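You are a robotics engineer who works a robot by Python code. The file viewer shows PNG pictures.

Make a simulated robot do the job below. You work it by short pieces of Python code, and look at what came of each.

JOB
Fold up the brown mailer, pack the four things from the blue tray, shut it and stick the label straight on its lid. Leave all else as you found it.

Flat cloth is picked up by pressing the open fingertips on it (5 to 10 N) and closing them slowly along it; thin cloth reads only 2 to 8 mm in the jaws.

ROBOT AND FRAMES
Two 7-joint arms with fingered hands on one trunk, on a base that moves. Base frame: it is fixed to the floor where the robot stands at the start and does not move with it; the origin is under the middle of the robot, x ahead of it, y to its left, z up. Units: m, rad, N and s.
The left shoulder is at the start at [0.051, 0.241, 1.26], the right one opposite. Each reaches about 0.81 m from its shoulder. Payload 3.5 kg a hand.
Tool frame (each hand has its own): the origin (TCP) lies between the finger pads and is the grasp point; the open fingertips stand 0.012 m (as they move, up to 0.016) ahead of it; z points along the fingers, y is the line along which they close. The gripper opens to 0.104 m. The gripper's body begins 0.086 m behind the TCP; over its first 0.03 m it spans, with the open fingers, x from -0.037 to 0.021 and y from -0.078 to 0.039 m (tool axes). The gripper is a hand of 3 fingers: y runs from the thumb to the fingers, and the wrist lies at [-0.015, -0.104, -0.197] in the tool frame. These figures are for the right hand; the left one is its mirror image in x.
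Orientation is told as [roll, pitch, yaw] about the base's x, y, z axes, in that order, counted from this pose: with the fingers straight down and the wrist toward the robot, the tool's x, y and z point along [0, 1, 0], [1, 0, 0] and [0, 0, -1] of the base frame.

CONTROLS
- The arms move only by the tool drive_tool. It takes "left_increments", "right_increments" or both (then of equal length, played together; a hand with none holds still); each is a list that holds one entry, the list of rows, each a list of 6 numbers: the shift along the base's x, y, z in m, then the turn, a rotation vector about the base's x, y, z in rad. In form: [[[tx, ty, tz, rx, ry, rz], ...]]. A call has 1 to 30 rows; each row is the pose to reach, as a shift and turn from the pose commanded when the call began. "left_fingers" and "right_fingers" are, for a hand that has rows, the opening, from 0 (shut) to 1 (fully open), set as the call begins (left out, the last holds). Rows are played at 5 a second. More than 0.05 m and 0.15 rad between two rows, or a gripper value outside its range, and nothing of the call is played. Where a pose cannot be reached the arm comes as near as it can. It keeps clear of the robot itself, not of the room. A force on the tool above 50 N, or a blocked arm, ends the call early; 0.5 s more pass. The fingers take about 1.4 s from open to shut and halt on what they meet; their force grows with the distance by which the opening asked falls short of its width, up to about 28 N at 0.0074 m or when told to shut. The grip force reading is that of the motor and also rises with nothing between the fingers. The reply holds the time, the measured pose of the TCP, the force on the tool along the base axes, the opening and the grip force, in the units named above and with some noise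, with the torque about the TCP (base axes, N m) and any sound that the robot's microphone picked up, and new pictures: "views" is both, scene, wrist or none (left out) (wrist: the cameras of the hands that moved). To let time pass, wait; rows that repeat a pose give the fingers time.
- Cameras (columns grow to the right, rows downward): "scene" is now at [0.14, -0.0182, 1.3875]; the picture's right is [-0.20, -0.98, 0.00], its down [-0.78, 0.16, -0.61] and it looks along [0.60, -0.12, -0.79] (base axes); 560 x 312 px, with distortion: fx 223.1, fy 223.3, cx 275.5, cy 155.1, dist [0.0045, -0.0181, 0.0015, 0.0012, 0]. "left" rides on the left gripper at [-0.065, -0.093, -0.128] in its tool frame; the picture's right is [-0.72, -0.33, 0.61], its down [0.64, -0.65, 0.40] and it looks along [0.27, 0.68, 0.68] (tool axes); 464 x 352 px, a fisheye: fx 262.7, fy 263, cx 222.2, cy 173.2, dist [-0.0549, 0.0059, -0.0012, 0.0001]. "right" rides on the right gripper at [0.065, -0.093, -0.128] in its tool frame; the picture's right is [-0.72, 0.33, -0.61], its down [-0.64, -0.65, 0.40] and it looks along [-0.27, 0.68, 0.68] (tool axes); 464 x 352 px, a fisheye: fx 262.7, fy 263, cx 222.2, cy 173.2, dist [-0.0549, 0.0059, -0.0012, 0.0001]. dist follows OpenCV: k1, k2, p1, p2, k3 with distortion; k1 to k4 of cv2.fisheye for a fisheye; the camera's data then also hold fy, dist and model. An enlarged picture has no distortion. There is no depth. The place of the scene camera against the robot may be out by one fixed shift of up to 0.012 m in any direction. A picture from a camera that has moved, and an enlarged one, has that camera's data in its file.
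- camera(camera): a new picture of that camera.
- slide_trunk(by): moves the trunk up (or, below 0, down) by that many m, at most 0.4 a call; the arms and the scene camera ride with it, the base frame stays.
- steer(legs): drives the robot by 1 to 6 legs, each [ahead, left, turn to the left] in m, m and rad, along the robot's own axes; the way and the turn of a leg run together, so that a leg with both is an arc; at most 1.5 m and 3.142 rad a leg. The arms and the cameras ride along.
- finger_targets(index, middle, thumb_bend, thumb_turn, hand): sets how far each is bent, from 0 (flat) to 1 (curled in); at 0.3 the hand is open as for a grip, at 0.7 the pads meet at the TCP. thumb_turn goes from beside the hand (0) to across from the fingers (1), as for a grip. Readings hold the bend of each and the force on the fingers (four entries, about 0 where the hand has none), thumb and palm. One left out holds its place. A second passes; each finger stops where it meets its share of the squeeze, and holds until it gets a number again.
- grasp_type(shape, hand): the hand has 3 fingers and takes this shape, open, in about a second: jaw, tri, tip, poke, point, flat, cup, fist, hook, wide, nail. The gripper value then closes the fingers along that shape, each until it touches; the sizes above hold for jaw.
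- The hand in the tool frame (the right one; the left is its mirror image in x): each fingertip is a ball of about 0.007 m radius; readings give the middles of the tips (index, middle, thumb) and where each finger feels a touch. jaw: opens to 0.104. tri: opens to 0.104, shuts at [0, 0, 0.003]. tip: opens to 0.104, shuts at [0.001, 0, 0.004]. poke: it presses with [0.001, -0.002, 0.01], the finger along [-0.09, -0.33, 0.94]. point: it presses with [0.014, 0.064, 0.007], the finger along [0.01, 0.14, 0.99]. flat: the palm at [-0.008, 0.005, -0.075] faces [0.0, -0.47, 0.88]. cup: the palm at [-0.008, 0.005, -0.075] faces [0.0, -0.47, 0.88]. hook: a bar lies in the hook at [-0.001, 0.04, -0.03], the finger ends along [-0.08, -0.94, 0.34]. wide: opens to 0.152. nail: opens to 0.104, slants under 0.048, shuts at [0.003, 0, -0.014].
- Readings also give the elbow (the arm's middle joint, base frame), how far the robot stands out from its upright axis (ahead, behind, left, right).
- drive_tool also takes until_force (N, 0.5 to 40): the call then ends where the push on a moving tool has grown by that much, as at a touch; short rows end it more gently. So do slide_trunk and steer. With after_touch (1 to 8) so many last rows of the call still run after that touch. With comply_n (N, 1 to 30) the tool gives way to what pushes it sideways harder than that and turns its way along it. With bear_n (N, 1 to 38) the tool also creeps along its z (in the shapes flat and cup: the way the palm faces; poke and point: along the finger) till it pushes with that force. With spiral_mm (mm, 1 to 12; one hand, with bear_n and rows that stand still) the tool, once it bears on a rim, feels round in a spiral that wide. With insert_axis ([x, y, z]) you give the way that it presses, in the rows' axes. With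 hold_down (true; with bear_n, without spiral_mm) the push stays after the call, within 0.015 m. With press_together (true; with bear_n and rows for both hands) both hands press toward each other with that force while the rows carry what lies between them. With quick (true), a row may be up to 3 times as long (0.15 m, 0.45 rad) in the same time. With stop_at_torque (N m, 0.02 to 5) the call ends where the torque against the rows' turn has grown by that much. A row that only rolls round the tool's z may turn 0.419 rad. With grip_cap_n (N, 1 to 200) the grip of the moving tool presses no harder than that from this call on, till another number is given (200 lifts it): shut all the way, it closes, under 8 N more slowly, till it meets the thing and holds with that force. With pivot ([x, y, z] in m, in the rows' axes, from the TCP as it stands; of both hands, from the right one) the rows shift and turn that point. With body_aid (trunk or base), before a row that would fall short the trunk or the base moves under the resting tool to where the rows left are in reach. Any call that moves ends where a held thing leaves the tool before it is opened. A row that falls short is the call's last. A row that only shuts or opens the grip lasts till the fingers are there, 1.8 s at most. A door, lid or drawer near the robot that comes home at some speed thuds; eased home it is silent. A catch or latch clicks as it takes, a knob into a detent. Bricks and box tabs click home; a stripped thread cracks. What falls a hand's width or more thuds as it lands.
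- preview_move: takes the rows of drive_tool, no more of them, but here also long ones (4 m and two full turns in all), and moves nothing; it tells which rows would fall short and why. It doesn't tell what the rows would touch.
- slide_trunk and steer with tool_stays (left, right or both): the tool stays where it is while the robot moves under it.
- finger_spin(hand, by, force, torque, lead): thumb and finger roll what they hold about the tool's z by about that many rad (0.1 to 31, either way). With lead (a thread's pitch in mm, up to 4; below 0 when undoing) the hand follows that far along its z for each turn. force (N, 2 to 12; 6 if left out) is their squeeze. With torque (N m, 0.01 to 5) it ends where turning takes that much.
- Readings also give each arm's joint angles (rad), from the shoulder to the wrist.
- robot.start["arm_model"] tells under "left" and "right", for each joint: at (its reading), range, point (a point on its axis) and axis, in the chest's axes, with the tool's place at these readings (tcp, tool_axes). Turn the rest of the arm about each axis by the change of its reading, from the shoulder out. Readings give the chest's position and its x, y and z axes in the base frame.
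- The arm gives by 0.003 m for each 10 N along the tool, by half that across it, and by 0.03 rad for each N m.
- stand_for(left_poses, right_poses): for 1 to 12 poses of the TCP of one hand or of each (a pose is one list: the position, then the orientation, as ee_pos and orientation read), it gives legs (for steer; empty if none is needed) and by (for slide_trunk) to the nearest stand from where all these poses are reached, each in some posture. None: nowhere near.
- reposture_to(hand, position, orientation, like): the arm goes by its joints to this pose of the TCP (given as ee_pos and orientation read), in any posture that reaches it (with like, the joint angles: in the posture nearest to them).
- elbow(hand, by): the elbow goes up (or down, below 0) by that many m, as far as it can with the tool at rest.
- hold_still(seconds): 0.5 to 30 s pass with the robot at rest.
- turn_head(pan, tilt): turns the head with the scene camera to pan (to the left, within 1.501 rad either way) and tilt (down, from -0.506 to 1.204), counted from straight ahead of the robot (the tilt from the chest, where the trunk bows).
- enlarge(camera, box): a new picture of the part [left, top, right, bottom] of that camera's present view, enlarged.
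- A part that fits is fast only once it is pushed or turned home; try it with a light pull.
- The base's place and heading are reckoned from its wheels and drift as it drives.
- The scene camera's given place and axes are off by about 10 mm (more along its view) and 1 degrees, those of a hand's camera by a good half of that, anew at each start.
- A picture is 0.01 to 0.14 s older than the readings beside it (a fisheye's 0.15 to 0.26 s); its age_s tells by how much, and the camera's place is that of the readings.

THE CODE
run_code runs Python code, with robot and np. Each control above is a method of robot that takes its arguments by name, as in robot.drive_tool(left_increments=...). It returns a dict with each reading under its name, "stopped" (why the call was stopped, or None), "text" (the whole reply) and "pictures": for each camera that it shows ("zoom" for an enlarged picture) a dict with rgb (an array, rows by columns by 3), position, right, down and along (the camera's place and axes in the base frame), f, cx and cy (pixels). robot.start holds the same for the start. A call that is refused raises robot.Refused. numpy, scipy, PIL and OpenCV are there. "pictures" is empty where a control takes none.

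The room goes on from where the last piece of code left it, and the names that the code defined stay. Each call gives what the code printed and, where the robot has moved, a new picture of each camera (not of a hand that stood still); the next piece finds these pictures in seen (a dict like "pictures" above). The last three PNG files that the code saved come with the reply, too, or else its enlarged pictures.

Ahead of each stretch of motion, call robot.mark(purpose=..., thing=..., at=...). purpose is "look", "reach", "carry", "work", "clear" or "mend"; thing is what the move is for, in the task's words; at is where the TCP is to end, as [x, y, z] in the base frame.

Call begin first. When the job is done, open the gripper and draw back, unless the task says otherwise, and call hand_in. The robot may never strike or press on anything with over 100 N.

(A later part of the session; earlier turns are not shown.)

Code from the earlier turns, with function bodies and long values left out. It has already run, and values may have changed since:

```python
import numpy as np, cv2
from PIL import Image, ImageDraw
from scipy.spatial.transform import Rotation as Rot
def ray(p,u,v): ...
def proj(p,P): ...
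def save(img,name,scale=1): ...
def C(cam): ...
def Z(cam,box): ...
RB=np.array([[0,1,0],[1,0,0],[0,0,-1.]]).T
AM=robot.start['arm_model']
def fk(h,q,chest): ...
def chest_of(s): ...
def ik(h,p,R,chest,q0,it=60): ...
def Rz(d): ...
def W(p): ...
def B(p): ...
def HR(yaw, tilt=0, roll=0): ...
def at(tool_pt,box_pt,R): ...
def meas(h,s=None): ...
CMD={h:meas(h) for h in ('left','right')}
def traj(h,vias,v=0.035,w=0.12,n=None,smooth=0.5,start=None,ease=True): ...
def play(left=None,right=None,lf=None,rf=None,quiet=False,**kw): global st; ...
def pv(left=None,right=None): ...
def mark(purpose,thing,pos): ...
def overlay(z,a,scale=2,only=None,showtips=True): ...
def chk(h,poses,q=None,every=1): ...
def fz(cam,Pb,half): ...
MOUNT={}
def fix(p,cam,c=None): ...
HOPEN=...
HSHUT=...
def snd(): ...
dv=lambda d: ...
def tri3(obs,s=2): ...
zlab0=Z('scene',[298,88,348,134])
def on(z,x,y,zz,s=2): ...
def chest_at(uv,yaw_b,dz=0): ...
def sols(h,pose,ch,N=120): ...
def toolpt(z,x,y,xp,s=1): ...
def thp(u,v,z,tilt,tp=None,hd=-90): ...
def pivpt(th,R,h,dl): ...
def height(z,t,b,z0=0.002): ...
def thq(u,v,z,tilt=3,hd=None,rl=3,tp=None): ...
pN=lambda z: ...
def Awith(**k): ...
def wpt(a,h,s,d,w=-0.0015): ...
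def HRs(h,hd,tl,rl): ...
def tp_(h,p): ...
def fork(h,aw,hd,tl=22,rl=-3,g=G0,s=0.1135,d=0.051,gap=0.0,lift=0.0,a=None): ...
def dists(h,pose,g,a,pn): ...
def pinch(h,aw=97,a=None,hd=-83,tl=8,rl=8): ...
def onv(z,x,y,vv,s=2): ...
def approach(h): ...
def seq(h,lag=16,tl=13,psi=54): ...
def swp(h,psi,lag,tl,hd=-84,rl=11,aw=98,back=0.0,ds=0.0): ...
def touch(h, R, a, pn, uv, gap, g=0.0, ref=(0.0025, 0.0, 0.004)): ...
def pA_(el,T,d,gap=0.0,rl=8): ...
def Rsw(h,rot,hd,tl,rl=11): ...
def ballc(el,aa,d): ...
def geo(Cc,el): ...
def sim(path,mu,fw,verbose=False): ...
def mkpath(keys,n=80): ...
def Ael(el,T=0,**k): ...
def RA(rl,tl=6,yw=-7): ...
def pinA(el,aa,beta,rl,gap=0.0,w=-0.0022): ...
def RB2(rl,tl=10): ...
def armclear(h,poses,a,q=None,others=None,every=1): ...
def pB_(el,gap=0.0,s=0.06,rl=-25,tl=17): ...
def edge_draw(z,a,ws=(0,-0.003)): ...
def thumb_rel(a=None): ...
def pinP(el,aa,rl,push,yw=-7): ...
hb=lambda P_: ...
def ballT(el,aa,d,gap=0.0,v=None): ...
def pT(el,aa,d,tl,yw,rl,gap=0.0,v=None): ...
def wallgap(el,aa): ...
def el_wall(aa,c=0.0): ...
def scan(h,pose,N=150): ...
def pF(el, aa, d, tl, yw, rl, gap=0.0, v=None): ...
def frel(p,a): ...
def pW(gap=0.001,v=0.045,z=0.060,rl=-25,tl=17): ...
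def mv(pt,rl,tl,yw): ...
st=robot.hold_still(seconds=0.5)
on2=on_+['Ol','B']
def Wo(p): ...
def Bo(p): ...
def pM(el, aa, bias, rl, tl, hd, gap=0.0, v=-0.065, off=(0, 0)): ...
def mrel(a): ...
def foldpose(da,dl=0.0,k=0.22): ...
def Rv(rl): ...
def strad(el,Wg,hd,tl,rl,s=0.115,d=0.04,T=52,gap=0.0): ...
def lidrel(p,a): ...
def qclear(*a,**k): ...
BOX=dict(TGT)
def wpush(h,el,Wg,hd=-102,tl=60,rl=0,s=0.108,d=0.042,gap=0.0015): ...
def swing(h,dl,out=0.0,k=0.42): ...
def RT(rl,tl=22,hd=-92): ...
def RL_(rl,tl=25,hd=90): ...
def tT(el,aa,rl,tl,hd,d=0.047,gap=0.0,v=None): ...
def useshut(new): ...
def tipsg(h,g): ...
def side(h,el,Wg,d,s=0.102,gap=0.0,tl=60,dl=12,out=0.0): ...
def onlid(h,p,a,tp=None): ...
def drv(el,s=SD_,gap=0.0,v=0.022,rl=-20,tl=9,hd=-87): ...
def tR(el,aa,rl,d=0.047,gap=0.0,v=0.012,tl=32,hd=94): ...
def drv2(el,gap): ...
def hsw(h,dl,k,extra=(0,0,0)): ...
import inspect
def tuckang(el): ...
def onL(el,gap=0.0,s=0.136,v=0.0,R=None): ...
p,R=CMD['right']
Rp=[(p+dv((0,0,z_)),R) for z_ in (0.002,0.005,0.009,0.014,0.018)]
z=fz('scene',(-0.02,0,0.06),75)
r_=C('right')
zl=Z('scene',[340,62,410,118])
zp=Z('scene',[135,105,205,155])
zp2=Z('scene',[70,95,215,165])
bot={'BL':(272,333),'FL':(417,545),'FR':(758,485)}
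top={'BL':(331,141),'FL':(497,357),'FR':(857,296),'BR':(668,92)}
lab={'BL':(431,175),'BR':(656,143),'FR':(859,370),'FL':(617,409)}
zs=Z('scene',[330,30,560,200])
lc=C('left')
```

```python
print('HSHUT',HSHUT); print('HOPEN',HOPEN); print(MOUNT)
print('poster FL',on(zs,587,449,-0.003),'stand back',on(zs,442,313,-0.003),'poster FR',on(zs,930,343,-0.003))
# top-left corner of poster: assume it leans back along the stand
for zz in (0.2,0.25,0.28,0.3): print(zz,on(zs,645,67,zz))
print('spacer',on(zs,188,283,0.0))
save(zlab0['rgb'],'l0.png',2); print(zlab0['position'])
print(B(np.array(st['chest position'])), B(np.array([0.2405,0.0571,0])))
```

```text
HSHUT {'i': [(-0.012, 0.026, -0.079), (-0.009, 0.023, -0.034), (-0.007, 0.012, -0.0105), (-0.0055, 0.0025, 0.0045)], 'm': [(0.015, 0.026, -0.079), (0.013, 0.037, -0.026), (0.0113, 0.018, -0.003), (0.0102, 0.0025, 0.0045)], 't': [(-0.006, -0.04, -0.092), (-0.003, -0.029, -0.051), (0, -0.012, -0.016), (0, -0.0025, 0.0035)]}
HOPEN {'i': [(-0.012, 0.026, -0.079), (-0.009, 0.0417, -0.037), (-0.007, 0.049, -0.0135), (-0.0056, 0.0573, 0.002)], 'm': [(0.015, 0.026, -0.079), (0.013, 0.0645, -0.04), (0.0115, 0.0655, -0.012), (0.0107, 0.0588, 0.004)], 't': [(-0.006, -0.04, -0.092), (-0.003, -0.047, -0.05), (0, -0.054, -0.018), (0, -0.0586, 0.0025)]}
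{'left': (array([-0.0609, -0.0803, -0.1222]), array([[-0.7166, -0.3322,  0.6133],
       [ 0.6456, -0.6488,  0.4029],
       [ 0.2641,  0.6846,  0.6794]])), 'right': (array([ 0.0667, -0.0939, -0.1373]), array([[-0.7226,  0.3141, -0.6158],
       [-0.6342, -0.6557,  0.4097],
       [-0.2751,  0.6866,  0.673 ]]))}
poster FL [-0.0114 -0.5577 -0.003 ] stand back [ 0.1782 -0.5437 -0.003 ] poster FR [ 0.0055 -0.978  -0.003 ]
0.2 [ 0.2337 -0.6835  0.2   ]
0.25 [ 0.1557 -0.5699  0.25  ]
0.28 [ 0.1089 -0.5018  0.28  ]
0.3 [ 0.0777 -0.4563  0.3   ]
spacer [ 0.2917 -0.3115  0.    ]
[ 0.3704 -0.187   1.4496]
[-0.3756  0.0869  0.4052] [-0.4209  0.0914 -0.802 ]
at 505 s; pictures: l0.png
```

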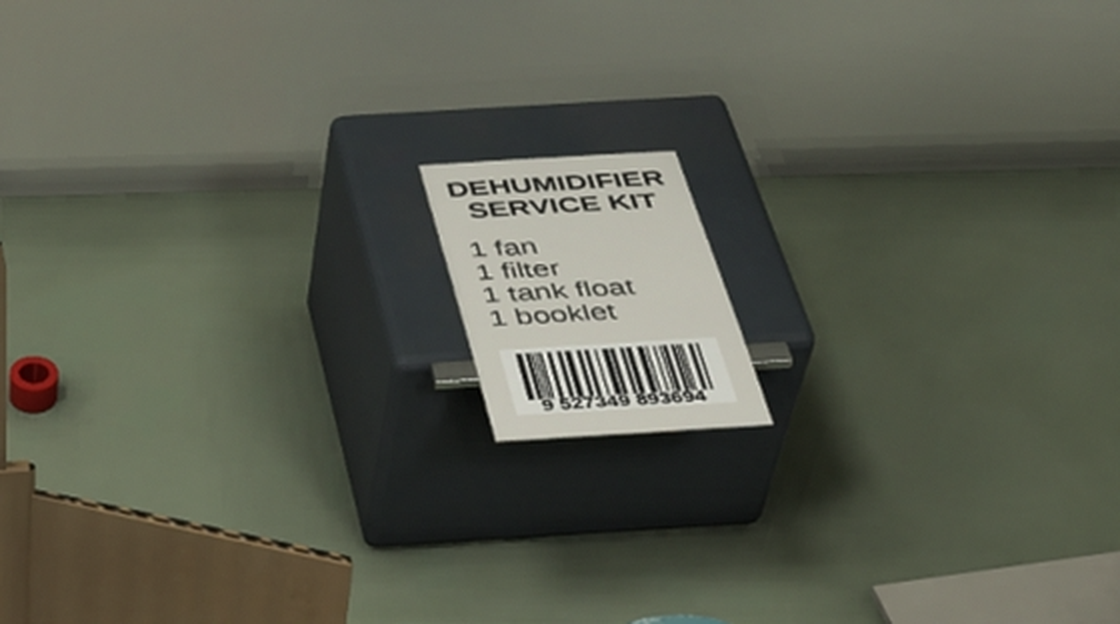

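```python
print(np.array(AM['right']['range']).round(2))
ch=chest_of(st)
_,_,pts,ax=fk('right',np.array(st['right_joint angles']),ch); print(B(pts).round(3))
_,_,pts,ax=fk('left',np.array(st['left_joint angles']),ch); print(B(pts).round(3))
PINCH=np.array([-0.001,0,0.003])
for hd in (-5,-12,-20):
  for t in (58,62):
    R=HR(hd,t,0); pose=(at(PINCH,(0.1805+0.011,-0.4595,0.0695),R),R)
    ss=sols('right',pose,ch,40)
    print('pick',hd,t,len(ss))
    ss.sort(key=lambda s:np.abs(s[0]-np.array(st['right_joint angles'])).sum())
    for q,e in ss[:3]: print('    ',q.round(2),e.round(2))
```

```text
[[-1.15  2.97]
 [-0.4   2.57]
 [-2.57  2.57]
 [ 0.03  2.51]
 [-2.86  2.86]
 [-2.01  2.01]
 [-3.    3.  ]]
[[-0.37  -0.088  0.403]
 [-0.375 -0.154  0.403]
 [-0.352 -0.217  0.342]
 [-0.271 -0.351  0.197]
 [-0.188 -0.308  0.195]
 [-0.048 -0.185  0.229]
 [-0.048 -0.135  0.205]]
[[-0.342  0.258  0.403]
 [-0.336  0.325  0.403]
 [-0.25   0.336  0.377]
 [-0.046  0.333  0.316]
 [ 0.008  0.258  0.3  ]
 [ 0.067  0.079  0.283]
 [ 0.063  0.044  0.241]]
pick -5 58 17
     [ 0.54  0.44  0.27  0.84 -0.79  0.56  1.05] [-0.25 -0.3   0.17]
     [ 0.53  0.48  0.19  0.84 -0.66  0.53  0.99] [-0.26 -0.31  0.17]
     [ 0.52  0.56 -0.    0.84 -0.33  0.49  0.83] [-0.26 -0.32  0.18]
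pick -5 62 19
     [ 0.69  0.25  0.84  0.74 -1.38  0.86  1.07] [-0.21 -0.26  0.17]
     [ 0.63  0.32  0.62  0.74 -1.12  0.77  1.02] [-0.23 -0.28  0.17]
     [ 0.61  0.35  0.51  0.74 -0.98  0.73  0.99] [-0.23 -0.28  0.17]
pick -12 58 24
     [ 0.58  0.81 -0.68  0.97 -1.97 -0.51  3.  ] [-0.27 -0.37  0.21]
     [ 0.72  0.89 -1.03  0.97 -1.67 -0.64  2.94] [-0.26 -0.38  0.24]
     [ 0.75  0.89 -1.08  0.97 -1.64 -0.65  2.94] [-0.26 -0.38  0.24]
pick -12 62 16
     [ 0.52  0.66 -0.35  0.88  0.66  0.51  0.11] [-0.27 -0.34  0.19]
     [ 0.52  0.66 -0.37  0.88  0.69  0.52  0.1 ] [-0.27 -0.34  0.19]
     [ 0.57  0.74 -0.61  0.88  0.99  0.59 -0.02] [-0.27 -0.36  0.2 ]
pick -20 58 21
     [ 0.58  0.1   0.71  1.06 -1.35  0.44  1.13] [-0.23 -0.21  0.14]
     [ 0.8   0.9  -1.21  1.06 -1.26 -0.77  2.63] [-0.26 -0.38  0.25]
     [ 0.97  0.92 -1.54  1.06 -1.11 -0.88  2.69] [-0.24 -0.39  0.27]
pick -20 62 25
     [ 0.82  0.86 -1.26  0.98 -1.33 -0.86  2.73] [-0.25 -0.38  0.24]
     [ 0.6   0.1   0.75  0.98 -1.16  0.53  0.9 ] [-0.23 -0.22  0.15]
     [ 0.7   0.01  1.    0.98 -1.46  0.66  0.97] [-0.2  -0.2   0.16]
at 505 s; pictures: none, as the robot has not moved
```

```python
R=HR(-6,72,0); place=(at(PINCH,(-0.045,-0.022,0.106),R),R)
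Rk=HR(-9,60,0); pick=(at(PINCH,(0.1805+0.015,-0.460,0.0695),Rk),Rk)
pR,RR=CMD['right']
pre=(pick[0]+Rz(BOX['yaw']-9)@np.array([-0.06,0,0.012]),Rk)
m1=(W((-0.035,-0.08,0.15)),Rv(5)@HR(75,30,0)); m2=(W((0.03,-0.30,0.16)),HR(20,42,0)); m3=(W((0.09,-0.43,0.11)),HR(-6,54,0))
Rp=traj('right',[m1,m2,m3,pre],v=0.04,w=0.13,smooth=0.8)
print(len(Rp)); q=chk('right',Rp,every=2); q=chk('right',[pick],q)
r=pv(right=Rp+traj('right',[pick],start=pre,n=3))
for back,left in ((0,0),(0.1,0),(0.15,0),(0.15,0.08),(0.2,0.05)):
    hd=st['robot x, y, heading'][2]; d=np.array([-back*np.cos(hd)-left*np.sin(hd),-back*np.sin(hd)+left*np.cos(hd),0])
    c2=(ch[0]+d,ch[1]); ss=sols('right',place,c2,40); ss.sort(key=lambda s:np.abs(s[0]-q).sum())
    print(back,left,len(ss))
    for qq,e in ss[:2]: print('    ',qq.round(2),e.round(2), B(fk('right',qq,c2)[2][5]).round(3))
def eul(R):
    return Rot.from_matrix(R@RB.T).as_euler('xyz').tolist()
print(np.round(eul(meas('right')[1]),3),st['right_orientation'])
Rl=HR(-50,25,0)
print(robot.stand_for(right_poses=[list(map(float,place[0]))+eul(place[1])],left_poses=[list(map(float,W((0.045,-0.022,0.085))))+eul(Rl)])['text'])
```

```text
17
0 0.0000 [ 0.54  0.78 -0.67  1.98 -1.36  1.    1.95] elb [-0.28 -0.36  0.2 ] wr [-0.053 -0.202  0.235] cam [-0.124 -0.16   0.167]
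2 0.0000 [ 0.42  0.96 -0.5   2.06 -1.26  0.86  2.06] elb [-0.32 -0.4   0.23] wr [-0.076 -0.26   0.258] cam [-0.138 -0.198  0.197]
4 0.0000 [ 0.19  1.1  -0.3   2.09 -1.15  0.66  2.03] elb [-0.36 -0.42  0.26] wr [-0.105 -0.307  0.258] cam [-0.15  -0.229  0.201]
6 0.0000 [-0.09  1.16 -0.07  2.08 -1.03  0.47  1.97] elb [-0.4  -0.43  0.28] wr [-0.131 -0.343  0.25 ] cam [-0.155 -0.254  0.197]
8 0.0000 [-0.3   1.14  0.13  2.06 -0.99  0.31  1.98] elb [-0.42 -0.43  0.28] wr [-0.151 -0.368  0.243] cam [-0.151 -0.274  0.194]
10 0.0001 [-0.38  1.14  0.2   2.01 -0.99  0.13  2.05] elb [-0.43 -0.43  0.28] wr [-0.16  -0.387  0.233] cam [-0.136 -0.293  0.189]
12 0.0001 [-0.23  0.91  0.17  1.85 -1.05  0.1   1.94] elb [-0.43 -0.39  0.22] wr [-0.154 -0.405  0.191] cam [-0.105 -0.319  0.152]
14 0.0000 [ 0.    0.58  0.25  1.6  -1.13  0.17  1.73] elb [-0.39 -0.33  0.15] wr [-0.128 -0.416  0.141] cam [-0.057 -0.342  0.109]
16 0.0001 [ 0.3   0.29  0.5   1.25 -1.09  0.5   1.29] elb [-0.31 -0.26  0.13] wr [-0.089 -0.429  0.091] cam [-0.011 -0.36   0.066]
0 0.0000 [ 0.58  0.3   0.54  0.85 -1.07  0.61  1.05] elb [-0.24 -0.27  0.16] wr [-0.03  -0.439  0.079] cam [ 0.048 -0.37   0.054]
PREVIEW 20 rows: every row is in reach
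right fingertips at the last pose, as now bent (base frame): [[1.012, -0.228, 0.87], [1.017, -0.242, 0.874], [1.012, -0.236, 0.874]]
0 0 16
     [-0.59 -0.4  -0.22  1.93 -0.35  0.64 -0.12] [-0.53 -0.02  0.18] [-0.268 -0.013  0.068]
     [-0.59 -0.4  -0.22  1.93 -0.35  0.64 -0.12] [-0.53 -0.02  0.18] [-0.268 -0.013  0.068]
0.1 0 15
     [-0.25 -0.4  -0.14  1.76 -0.26  0.49 -0.18] [-0.54 -0.02  0.14] [-0.268 -0.013  0.069]
     [-0.25 -0.4  -0.15  1.75 -0.26  0.49 -0.18] [-0.54 -0.02  0.14] [-0.268 -0.013  0.068]
0.15 0 16
     [-0.07 -0.4  -0.09  1.62 -0.22  0.45 -0.2 ] [-0.54 -0.02  0.13] [-0.268 -0.013  0.068]
     [-0.07 -0.4  -0.1   1.62 -0.21  0.45 -0.21] [-0.54 -0.02  0.13] [-0.268 -0.013  0.068]
0.15 0.08 18
     [-0.07 -0.39  0.13  1.73 -0.7   0.45  0.37] [-0.54  0.05  0.12] [-0.268 -0.013  0.068]
     [-0.06 -0.08 -0.16  1.73  0.32  0.39 -0.45] [-0.54 -0.03  0.1 ] [-0.268 -0.013  0.068]
0.2 0.05 15
     [ 0.1  -0.4   0.12  1.54 -0.56  0.44  0.17] [-0.54  0.02  0.12] [-0.268 -0.013  0.068]
     [ 0.1  -0.4   0.12  1.54 -0.56  0.44  0.17] [-0.54  0.02  0.12] [-0.268 -0.013  0.068]
[-0.195 -0.469  2.102] [-0.195, -0.469, 2.102]
legs: []
by: 0.0
at 505 s; pictures: scene
```

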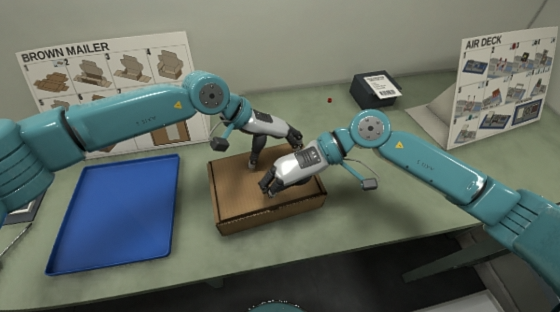

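```python
useshut(False)
pL,RL=CMD['left']
waitL=(W((0.01,0.13,0.185)),HR(-58,22,0))
Lp=traj('left',[(pL+dv((0,0.005,0.04)),Rv(-3)@HR(-85,6,0)),(W((0.025,0.04,0.175)),HR(-74,14,0)),waitL],v=0.025,w=0.1,smooth=0.6)
m1=(W((-0.055,-0.05,0.145)),Rv(6)@HR(82,30,0)); m2=(W((0.02,-0.29,0.16)),HR(22,42,0))
Rp=traj('right',[m1,m2,m3,pre],v=0.04,w=0.13,smooth=0.8)
print(len(Lp),len(Rp)); chk('left',Lp,every=3)
a0=Ael(0,81,Wl=89,Wr=89)
for i in range(len(Rp)):
    l=Lp[min(i,len(Lp)-1)]
    c=qclear('right',Rp[i],0.35 if i>1 else 0.1,a0,0.012,other=('left',l,max(0,1-i/7))); c2=qclear('left',l,max(0,1-i/7),a0,0.008)
    if c or c2: print(i,c,c2)
r=pv(left=Lp,right=Rp)
```

```text
10 17
0 0.0000 [ 1.43  0.23 -1.55  1.42 -1.52  0.83  2.82] elb [-0.04  0.34  0.32] wr [0.061 0.083 0.293] cam [-0.025  0.063  0.234]
3 0.0000 [ 1.05  0.35 -1.    1.79 -2.    1.15  3.  ] elb [-0.09  0.39  0.24] wr [0.021 0.144 0.331] cam [-0.054  0.106  0.267]
6 0.0000 [ 0.67  0.35 -0.55  2.12 -2.22  1.37  3.  ] elb [-0.16  0.4   0.17] wr [-0.025  0.223  0.337] cam [-0.087  0.165  0.274]
9 0.0000 [ 0.41  0.37 -0.29  2.33 -2.3   1.38  3.  ] elb [-0.22  0.42  0.14] wr [-0.068  0.283  0.329] cam [-0.116  0.209  0.269]
PREVIEW 17 rows: every row is in reach
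left fingertips at the last pose, as now bent (base frame): [[0.67, 0.21, 1.006], [0.681, 0.223, 1.006], [0.585, 0.281, 0.964]]
right fingertips at the last pose, as now bent (base frame): [[0.953, -0.241, 0.882], [0.958, -0.255, 0.886], [0.954, -0.249, 0.886]]
at 505 s; pictures: scene
```

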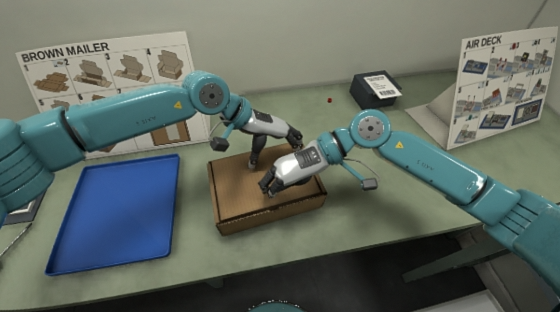

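```python
waitL=(W((0.03,0.10,0.17)),HR(-80,35,0))
Lp=traj('left',[(pL+dv((0,0.003,0.04)),Rv(-3)@HR(-87,12,0)),(W((0.03,0.035,0.17)),HR(-84,26,0)),waitL],v=0.025,w=0.1,smooth=0.6)
ql=chk('left',Lp,every=3)
for i in range(len(Rp)):
    l=Lp[min(i,len(Lp)-1)]
    c=qclear('right',Rp[i],0.35 if i>1 else 0.1,a0,0.012,other=('left',l,max(0,1-i/7))); c2=qclear('left',l,max(0,1-i/7),a0,0.008)
    if c or c2: print(i,c,c2)
hd=st['robot x, y, heading'][2]; d=np.array([-0.17*np.cos(hd)-0.08*np.sin(hd),-0.17*np.sin(hd)+0.08*np.cos(hd),0]); c2=(ch[0]+d,ch[1])
for h_,t_ in ((-80,35),(-60,35),(-45,35),(-45,45)):
    R=HR(h_,t_,0); qq,e,pts=ik('left',W((0.042,-0.022,0.087)),R,c2,ql,200); print(h_,t_,round(e,4),qq.round(2),B(pts[3]).round(2))
r=pv(left=Lp,right=Rp)
```

```text
0 0.0000 [ 1.41  0.24 -1.54  1.42 -1.5   0.82  2.78] elb [-0.05  0.34  0.32] wr [0.062 0.087 0.289] cam [-0.024  0.066  0.23 ]
3 0.0000 [ 1.37  0.5  -1.47  1.73 -1.56  0.62  2.8 ] elb [-0.06  0.42  0.32] wr [0.038 0.162 0.304] cam [-0.041  0.123  0.244]
6 0.0001 [ 1.21  0.79 -1.34  1.92 -1.39  0.47  2.54] elb [-0.11  0.5   0.3 ] wr [0.019 0.255 0.288] cam [-0.054  0.199  0.234]
8 0.0000 [ 1.06  0.9  -1.22  1.96 -1.2   0.44  2.3 ] elb [-0.15  0.53  0.29] wr [0.01  0.298 0.272] cam [-0.06   0.236  0.222]
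-80 35 0.0312 [ 1.23 -0.31 -0.62  0.17 -1.28  0.82  1.44] [-0.25  0.32  0.26]
-60 35 0.0001 [ 1.14 -0.11 -1.16  0.68 -1.29  0.27  2.1 ] [-0.25  0.34  0.25]
-45 35 0.0001 [ 0.85 -0.25 -0.64  0.91 -2.76  0.37  3.  ] [-0.3   0.31  0.2 ]
-45 45 0.0001 [ 0.82 -0.19 -0.74  0.89 -2.66  0.1   2.98] [-0.3   0.33  0.19]
PREVIEW 17 rows: every row is in reach
left fingertips at the last pose, as now bent (base frame): [[0.679, 0.182, 1.003], [0.694, 0.19, 1.003], [0.633, 0.268, 0.937]]
right fingertips at the last pose, as now bent (base frame): [[0.953, -0.241, 0.882], [0.958, -0.255, 0.886], [0.954, -0.249, 0.886]]
at 505 s; pictures: scene
```

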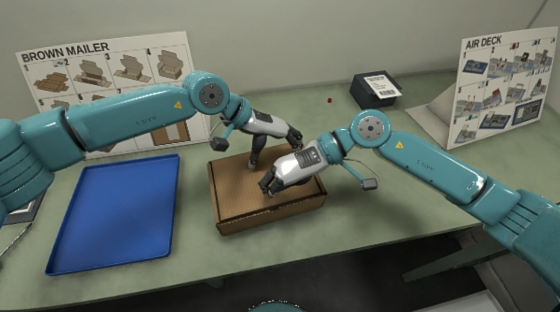

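```python
waitL=(W((0.03,0.10,0.17)),HR(-68,35,0))
Lp=traj('left',[(pL+dv((0,0.003,0.04)),Rv(-3)@HR(-87,12,0)),(W((0.03,0.035,0.17)),HR(-80,26,0)),waitL],v=0.025,w=0.1,smooth=0.6)
r=pv(left=Lp,right=Rp)
if 'every row' in r['text']:
    mark('reach','label',pre[0])
    play(left=Lp,right=Rp,lf=0.0,rf=0.35); snd()
    zl=fz('scene',(0.19,-0.46,0.07),30); save(overlay(zl,a0,only=['x']),'l.png')
    r_=C('right'); save(overlay(r_,a0,only=['x']),'r.png')
    zb=fz('scene',(0.0,0,0.07),60); save(zb['rgb'],'b.png',2)
```

```text
PREVIEW 17 rows: every row is in reach
left fingertips at the last pose, as now bent (base frame): [[0.688, 0.187, 1.003], [0.701, 0.198, 1.003], [0.625, 0.262, 0.937]]
right fingertips at the last pose, as now bent (base frame): [[0.953, -0.241, 0.882], [0.958, -0.255, 0.886], [0.954, -0.249, 0.886]]
t 509.2 stopped: None
  left tcpB [0.0293 0.0981 0.1705] err [-0.0007 -0.0019  0.0005] 0.009 F [-0.2 -0.3 -0.7] w 0.0 g 15.8 ff [0.0, 0.0, 0.1, 0.1, 0.0, 0.1]
     tipsB [[0.0262, 0.0906, 0.1691], [0.042, 0.0968, 0.1692], [0.0273, 0.1016, 0.1635]]
  right tcpB [ 0.1348 -0.4491  0.0809] err [ 0.001   0.0001 -0.0021] 0.002 F [-0.3  0.3 -0.1] w 0.0325 g 0.1 ff [0.0, 0.1, 0.0, 0.1, 0.0, 0.1]
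     tipsB [[0.1515, -0.4459, 0.1007], [0.1492, -0.4622, 0.1002], [0.1244, -0.447, 0.057]]
   | left joints allow a turn about the tool's z of: [0.0, 0.0]
   | right joints allow a turn about the tool's z of: [5.236, -4.189]
SOUND: []
at 509 s; pictures: scene, right, left, l.png, r.png, b.png
```

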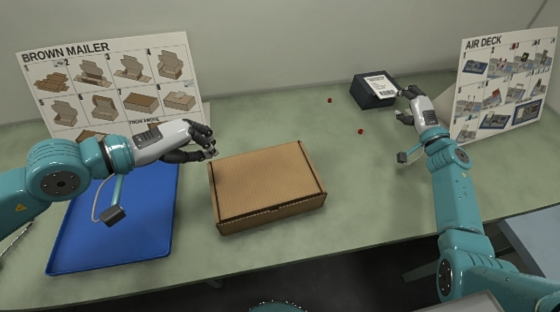

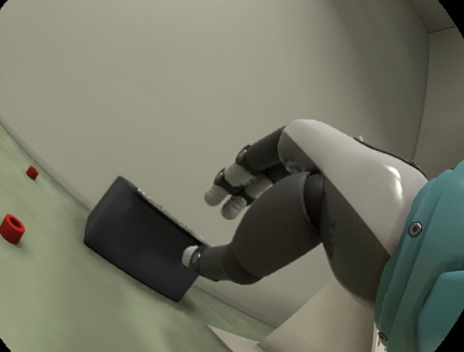

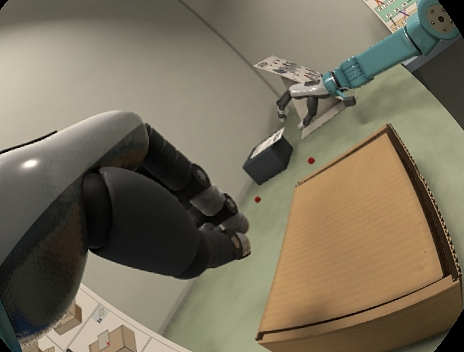

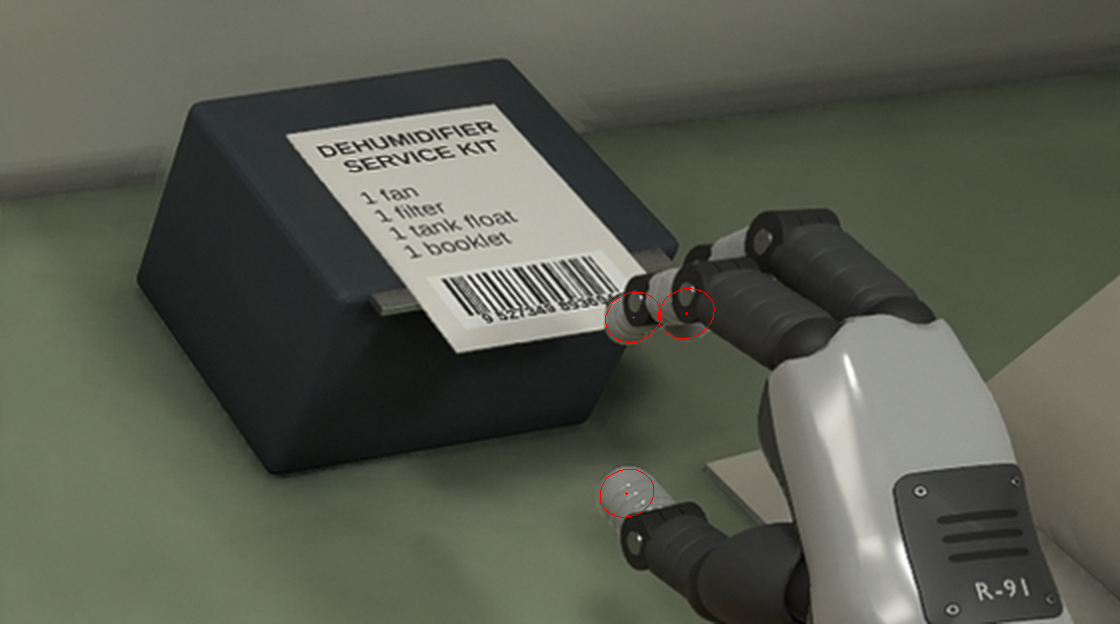

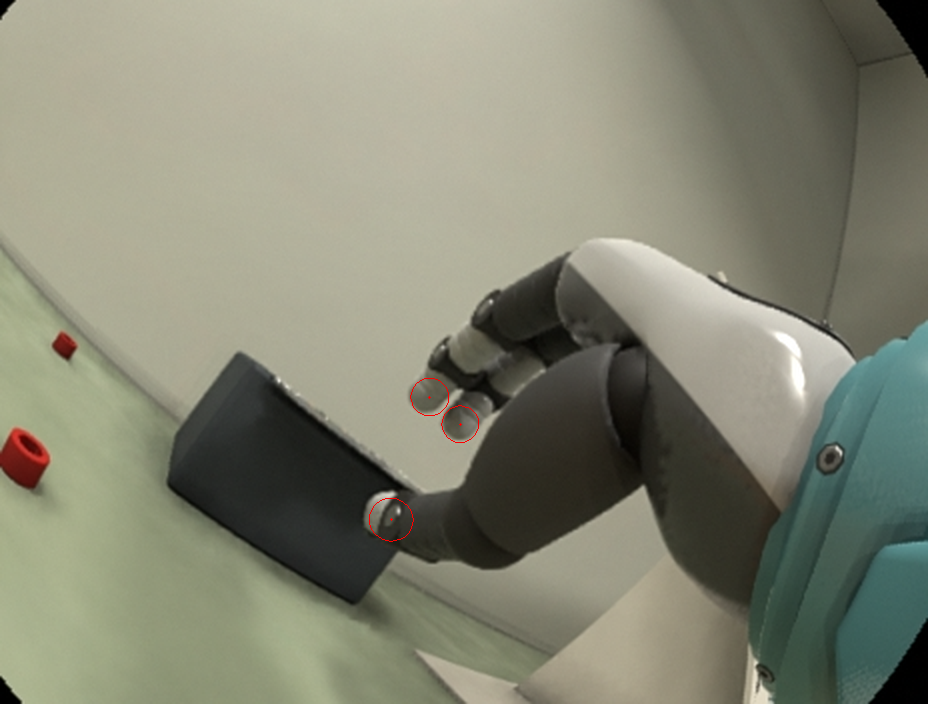

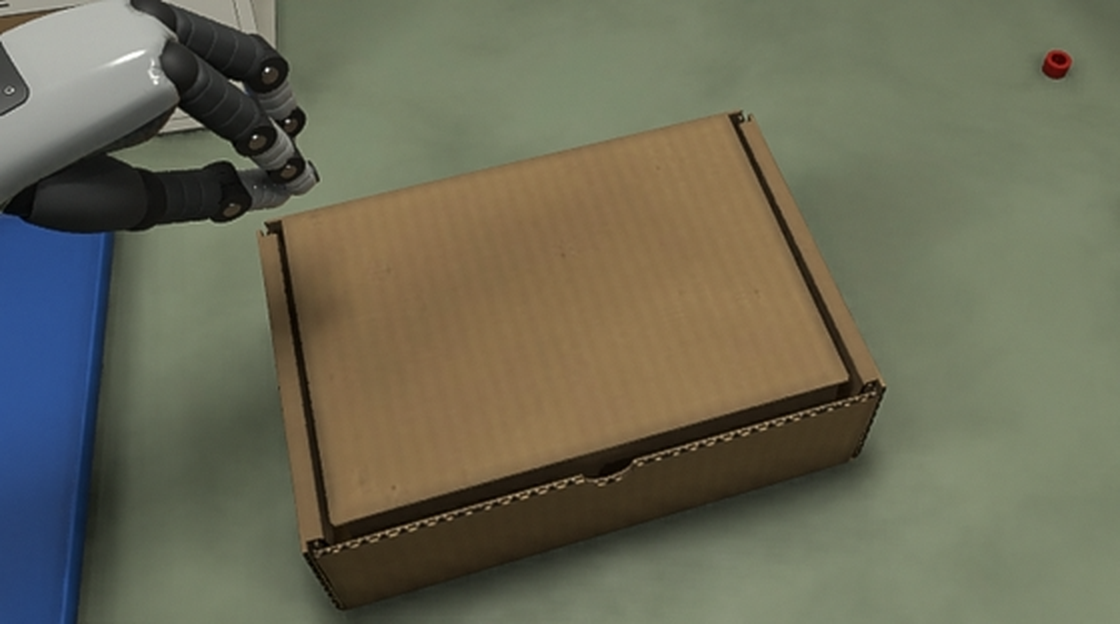

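```python
zr=Z('right',[115,165,225,265]); 
zl2=fz('left',(0.2,-0.46,0.07),35)
P={k:on(zl,*v,0.07) for k,v in {'BL':(286,136),'BR':(494,104),'FL':(457,353)}.items()}
P['FR']=P['FL']+P['BR']-P['BL']; print(P)
def drawB(z,pts,scale=2,col=(255,0,0),closed=True):
    im=Image.fromarray(z['rgb']).resize((int(z['rgb'].shape[1]*scale),int(z['rgb'].shape[0]*scale)),Image.LANCZOS); d=ImageDraw.Draw(im)
    for poly in pts:
        uv=(proj(z,W(np.array(poly)))+.5)*scale-.5
        for x,y in uv: d.ellipse([x-3,y-3,x+3,y+3],outline=col)
        if closed: d.line([tuple(x) for x in uv]+[tuple(uv[0])],fill=col)
    return np.array(im)
LB=[P['BL'],P['BR'],P['FR'],P['FL']]
save(drawB(zr,[LB],closed=False),'r.png'); save(drawB(zl2,[LB],closed=False),'l.png')
```

```text
{'BL': array([ 0.2975, -0.4274,  0.07  ]), 'BR': array([ 0.2941, -0.5041,  0.07  ]), 'FL': array([ 0.1823, -0.4206,  0.07  ]), 'FR': array([ 0.179 , -0.4973,  0.07  ])}
at 509 s; pictures: r.png, l.png
```

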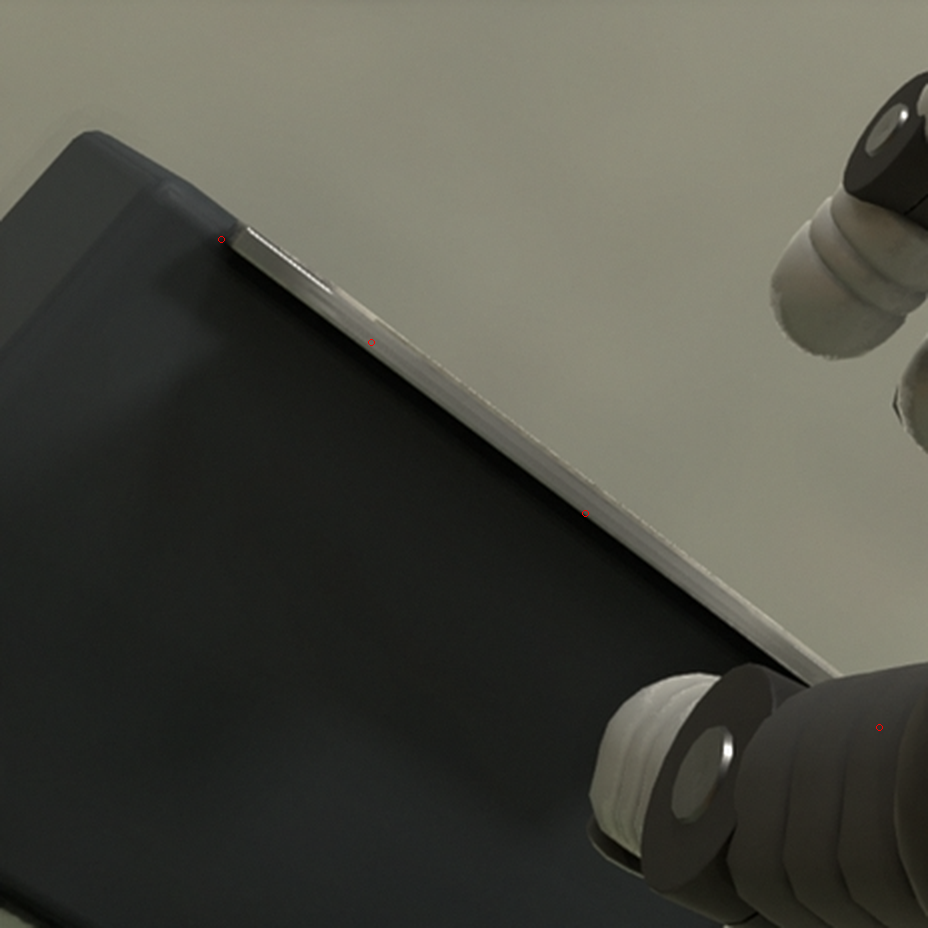

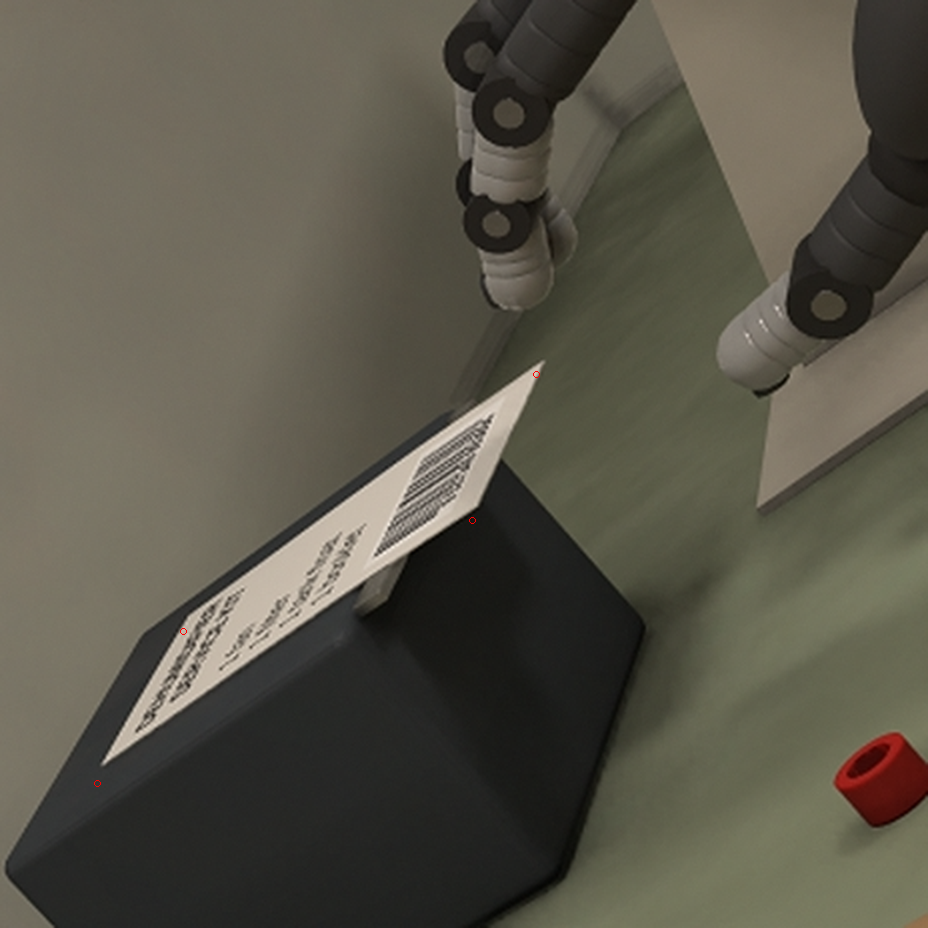

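```python
for nm,obs in {'FL':[(zl,457,353),(zr,378,318),(zl2,477,508)],'FL2':[(zl,457,353),(zr,378,318)],'BL':[(zl,286,136),(zl2,101,766)],'FLl':[(zl,457,353),(zl2,477,508)],'barL':[(zl,381,310),(zr,248,226)]}.items():
    X,rs=tri3(obs); print(nm,B(X).round(4),rs)
# front edge in right camera: points on it
for x,y in ((378,318),(600,487),(838,673)):
    o,d=ray(zr,(x+.5)/2-.5,(y+.5)/2-.5); ob=B(o); db=B(o+d)-ob
    t=(0.178-ob[0])/db[0]; print((ob+t*db).round(4))
print(B(zr['position']), st['right_joint angles'], B(np.array(st['right_elbow'])))
q=np.array(st['right_joint angles']); _,_,pts,ax=fk('right',q,chest_of(st)); print(B(pts[5]),ax[5])
```

```text
FL [ 0.1792 -0.4183  0.0723] [0.7, 0.2, 0.6]
FL2 [ 0.1802 -0.4186  0.0722] [0.2, 0.2]
BL [ 0.2911 -0.4226  0.0744] [0.5, 0.5]
FLl [ 0.1788 -0.4175  0.0727] [0.6, 0.6]
barL [ 0.2053 -0.4079  0.072 ] [0.4, 0.4]
[ 0.178  -0.4181  0.0723]
[ 0.178  -0.4491  0.0724]
[ 0.178  -0.4875  0.072 ]
[-0.0186 -0.3574  0.0679] [0.29, 0.311, 0.471, 1.243, -1.033, 0.483, 1.248] [-0.3106 -0.2635  0.1292]
[-0.0896 -0.4288  0.09  ] [-0.0494 -0.3327  0.9417]
at 509 s; pictures: none, as the robot has not moved
```

```python
Rk=HR(-8,62,0); pick=(at(PINCH,(0.192,-0.4572,0.0722),Rk),Rk)
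mid=(pick[0]+Rz(BOX['yaw']-8)@np.array([-0.025,0,0.001]),Rk)
Rp=traj('right',[mid,pick],v=0.014,smooth=0.4)
chk('right',Rp,every=9); r=pv(right=Rp)
if 'every row' in r['text']:
    mark('reach','label',pick[0])
    play(right=Rp+[Rp[-1]])
    zl2=fz('left',(0.2,-0.46,0.07),30); save(overlay(zl2,a0,only=['x']),'l2.png')
    zl=fz('scene',(0.21,-0.46,0.07),24); save(overlay(zl,a0,only=['x']),'l.png')
    zr=fz('right',(0.19,-0.45,0.072),50); save(overlay(zr,a0,only=['x']),'r.png')
```

```text
0 0.0000 [ 0.32  0.31  0.48  1.2  -1.03  0.5   1.22] elb [-0.3  -0.26  0.13] wr [-0.083 -0.43   0.087] cam [-0.006 -0.361  0.063]
5 0.0000 [ 0.57  0.31  0.53  0.83 -0.99  0.65  0.99] elb [-0.24 -0.27  0.16] wr [-0.034 -0.44   0.074] cam [ 0.043 -0.37   0.052]
PREVIEW 6 rows: every row is in reach
right fingertips at the last pose, as now bent (base frame): [[1.02, -0.225, 0.896], [1.024, -0.242, 0.896], [0.997, -0.236, 0.852]]
t 511.3 stopped: None
  left tcpB [0.0294 0.0981 0.1705] err [-0.0003 -0.0011  0.0003] 0.005 F [-0.2 -0.2 -0.5] w 0.0 g 27.9 ff [0.0, 0.0, 0.0, 0.0, 0.0, 0.0]
     tipsB [[0.0256, 0.0929, 0.1691], [0.0425, 0.1, 0.1686], [0.0327, 0.0983, 0.1696]]
  right tcpB [ 0.1888 -0.4558  0.0745] err [-0.0007  0.      0.0009] 0.007 F [ 0.   0.  -0.6] w 0.0325 g 0.0 ff [0.0, 0.0, 0.0, 0.0, 0.0, 0.0]
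     tipsB [[0.2048, -0.4524, 0.0947], [0.2028, -0.4687, 0.0942], [0.1791, -0.4539, 0.0503]]
   | right joints allow a turn about the tool's z of: [4.538, -1.222]
at 512 s; pictures: scene, right, l2.png, l.png, r.png
```

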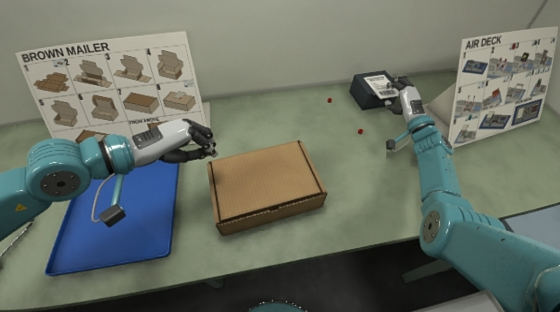

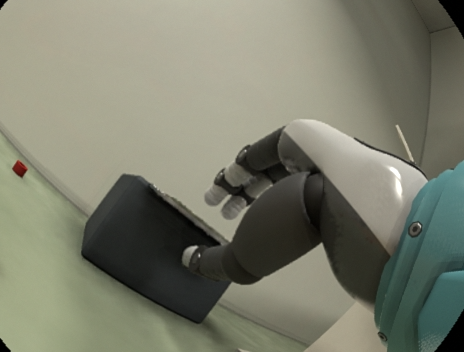

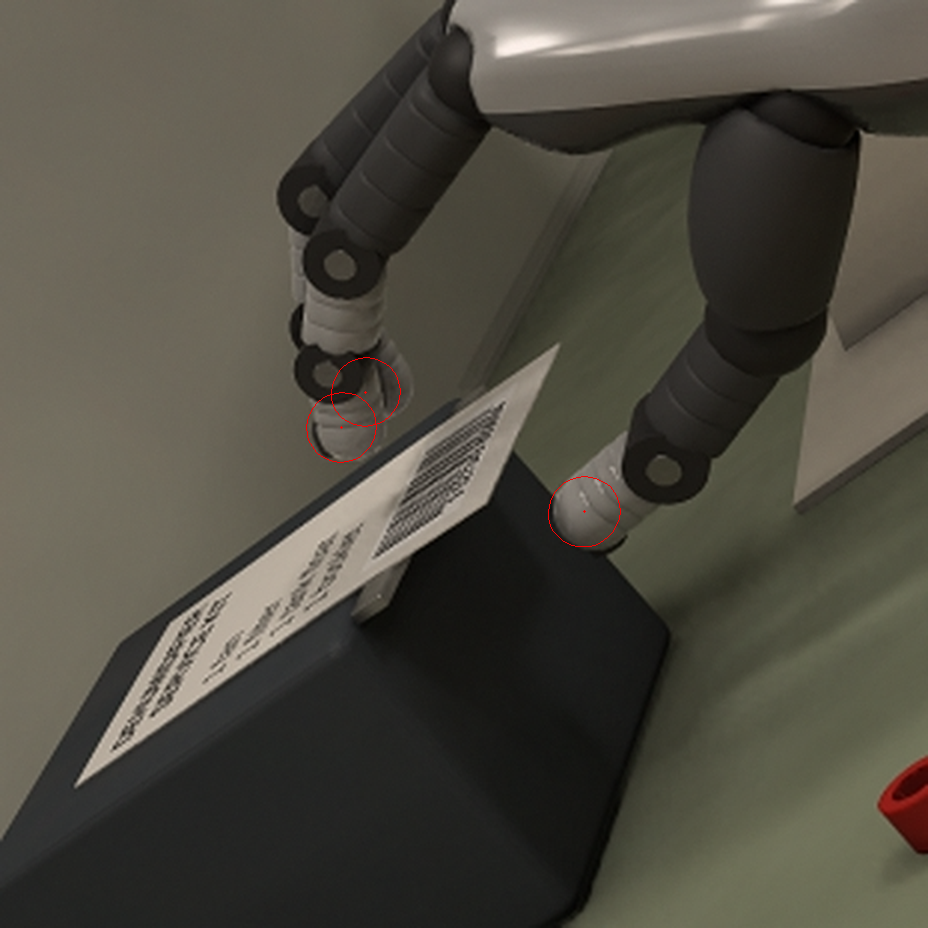

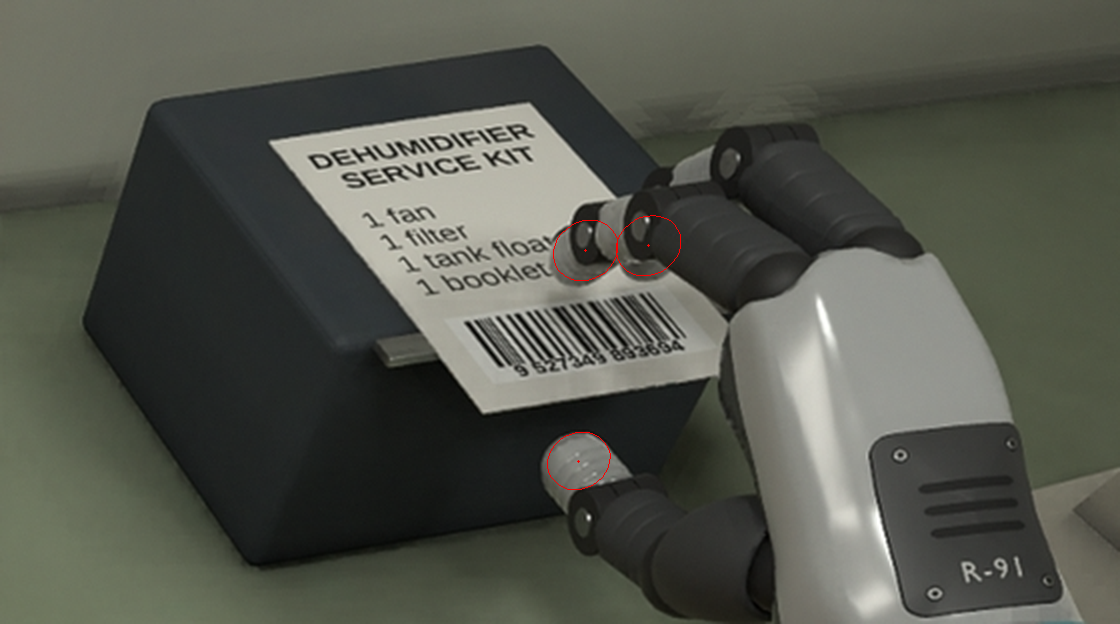

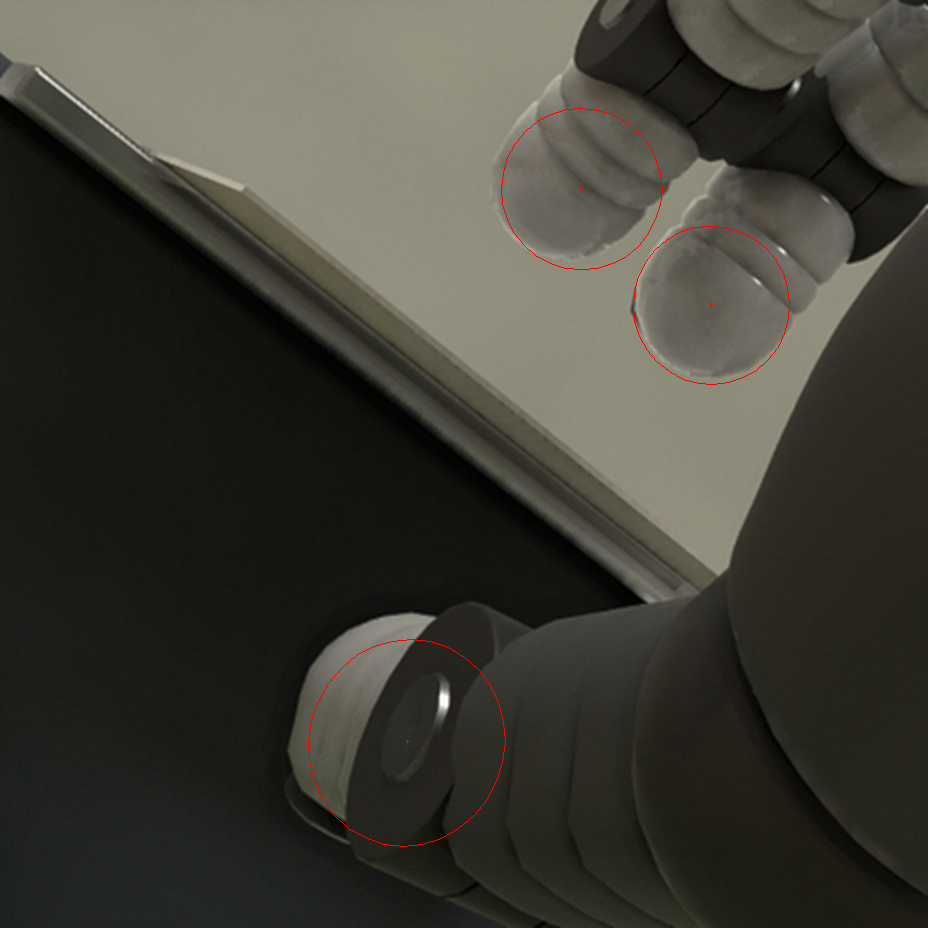

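```python
mark('reach','label',pick[0])
play(right=[CMD['right']],rf=0.0,grip_cap_n=8)
def lookL():
    global zl,zl2,zr
    p=B(meas('right')[0])
    zl2=fz('left',p+[0.02,0,0],30); save(overlay(zl2,a0,only=['x']),'l2.png')
    zl=fz('scene',p+[0.03,0,0],24); save(overlay(zl,a0,only=['x']),'l.png')
    zr=fz('right',p+[0.0,0.005,0],60); save(overlay(zr,a0,only=['x']),'r.png')
lookL()
```

```text
t 513.9 stopped: None
  left tcpB [0.0292 0.0983 0.1706] err [-0.0005 -0.0009  0.0004] 0.006 F [-0.5 -0.9 -0.2] w 0.0 g 27.8 ff [0.0, 0.1, 0.1, 0.1, 0.0, 0.0]
     tipsB [[0.0237, 0.0957, 0.167], [0.0413, 0.0989, 0.1698], [0.0318, 0.0972, 0.173]]
  right tcpB [ 0.1884 -0.4566  0.0759] err [-0.0008 -0.0008  0.0019] 0.006 F [ 1.5 -0.3  4.3] w 0.0 g 8.3 ff [8.3, 2.1, 0.0, 0.0, 3.8, 0.0]
     tipsB [[0.196, -0.4519, 0.078], [0.1931, -0.4691, 0.0788], [0.1868, -0.4561, 0.0681]]
   | left_mean force: [0.13, -0.12, -0.19]
   | right_mean force: [-0.37, 0.05, 1.0]
   | right_touch: [[0.0055, 0.0014, 0.0071], [-0.0107, 0.0025, 0.0066], [0.0, -0.005, -0.0057]]
   | right joints allow a turn about the tool's z of: [4.538, -1.222]
at 515 s; pictures: scene, right, l2.png, l.png, r.png
```

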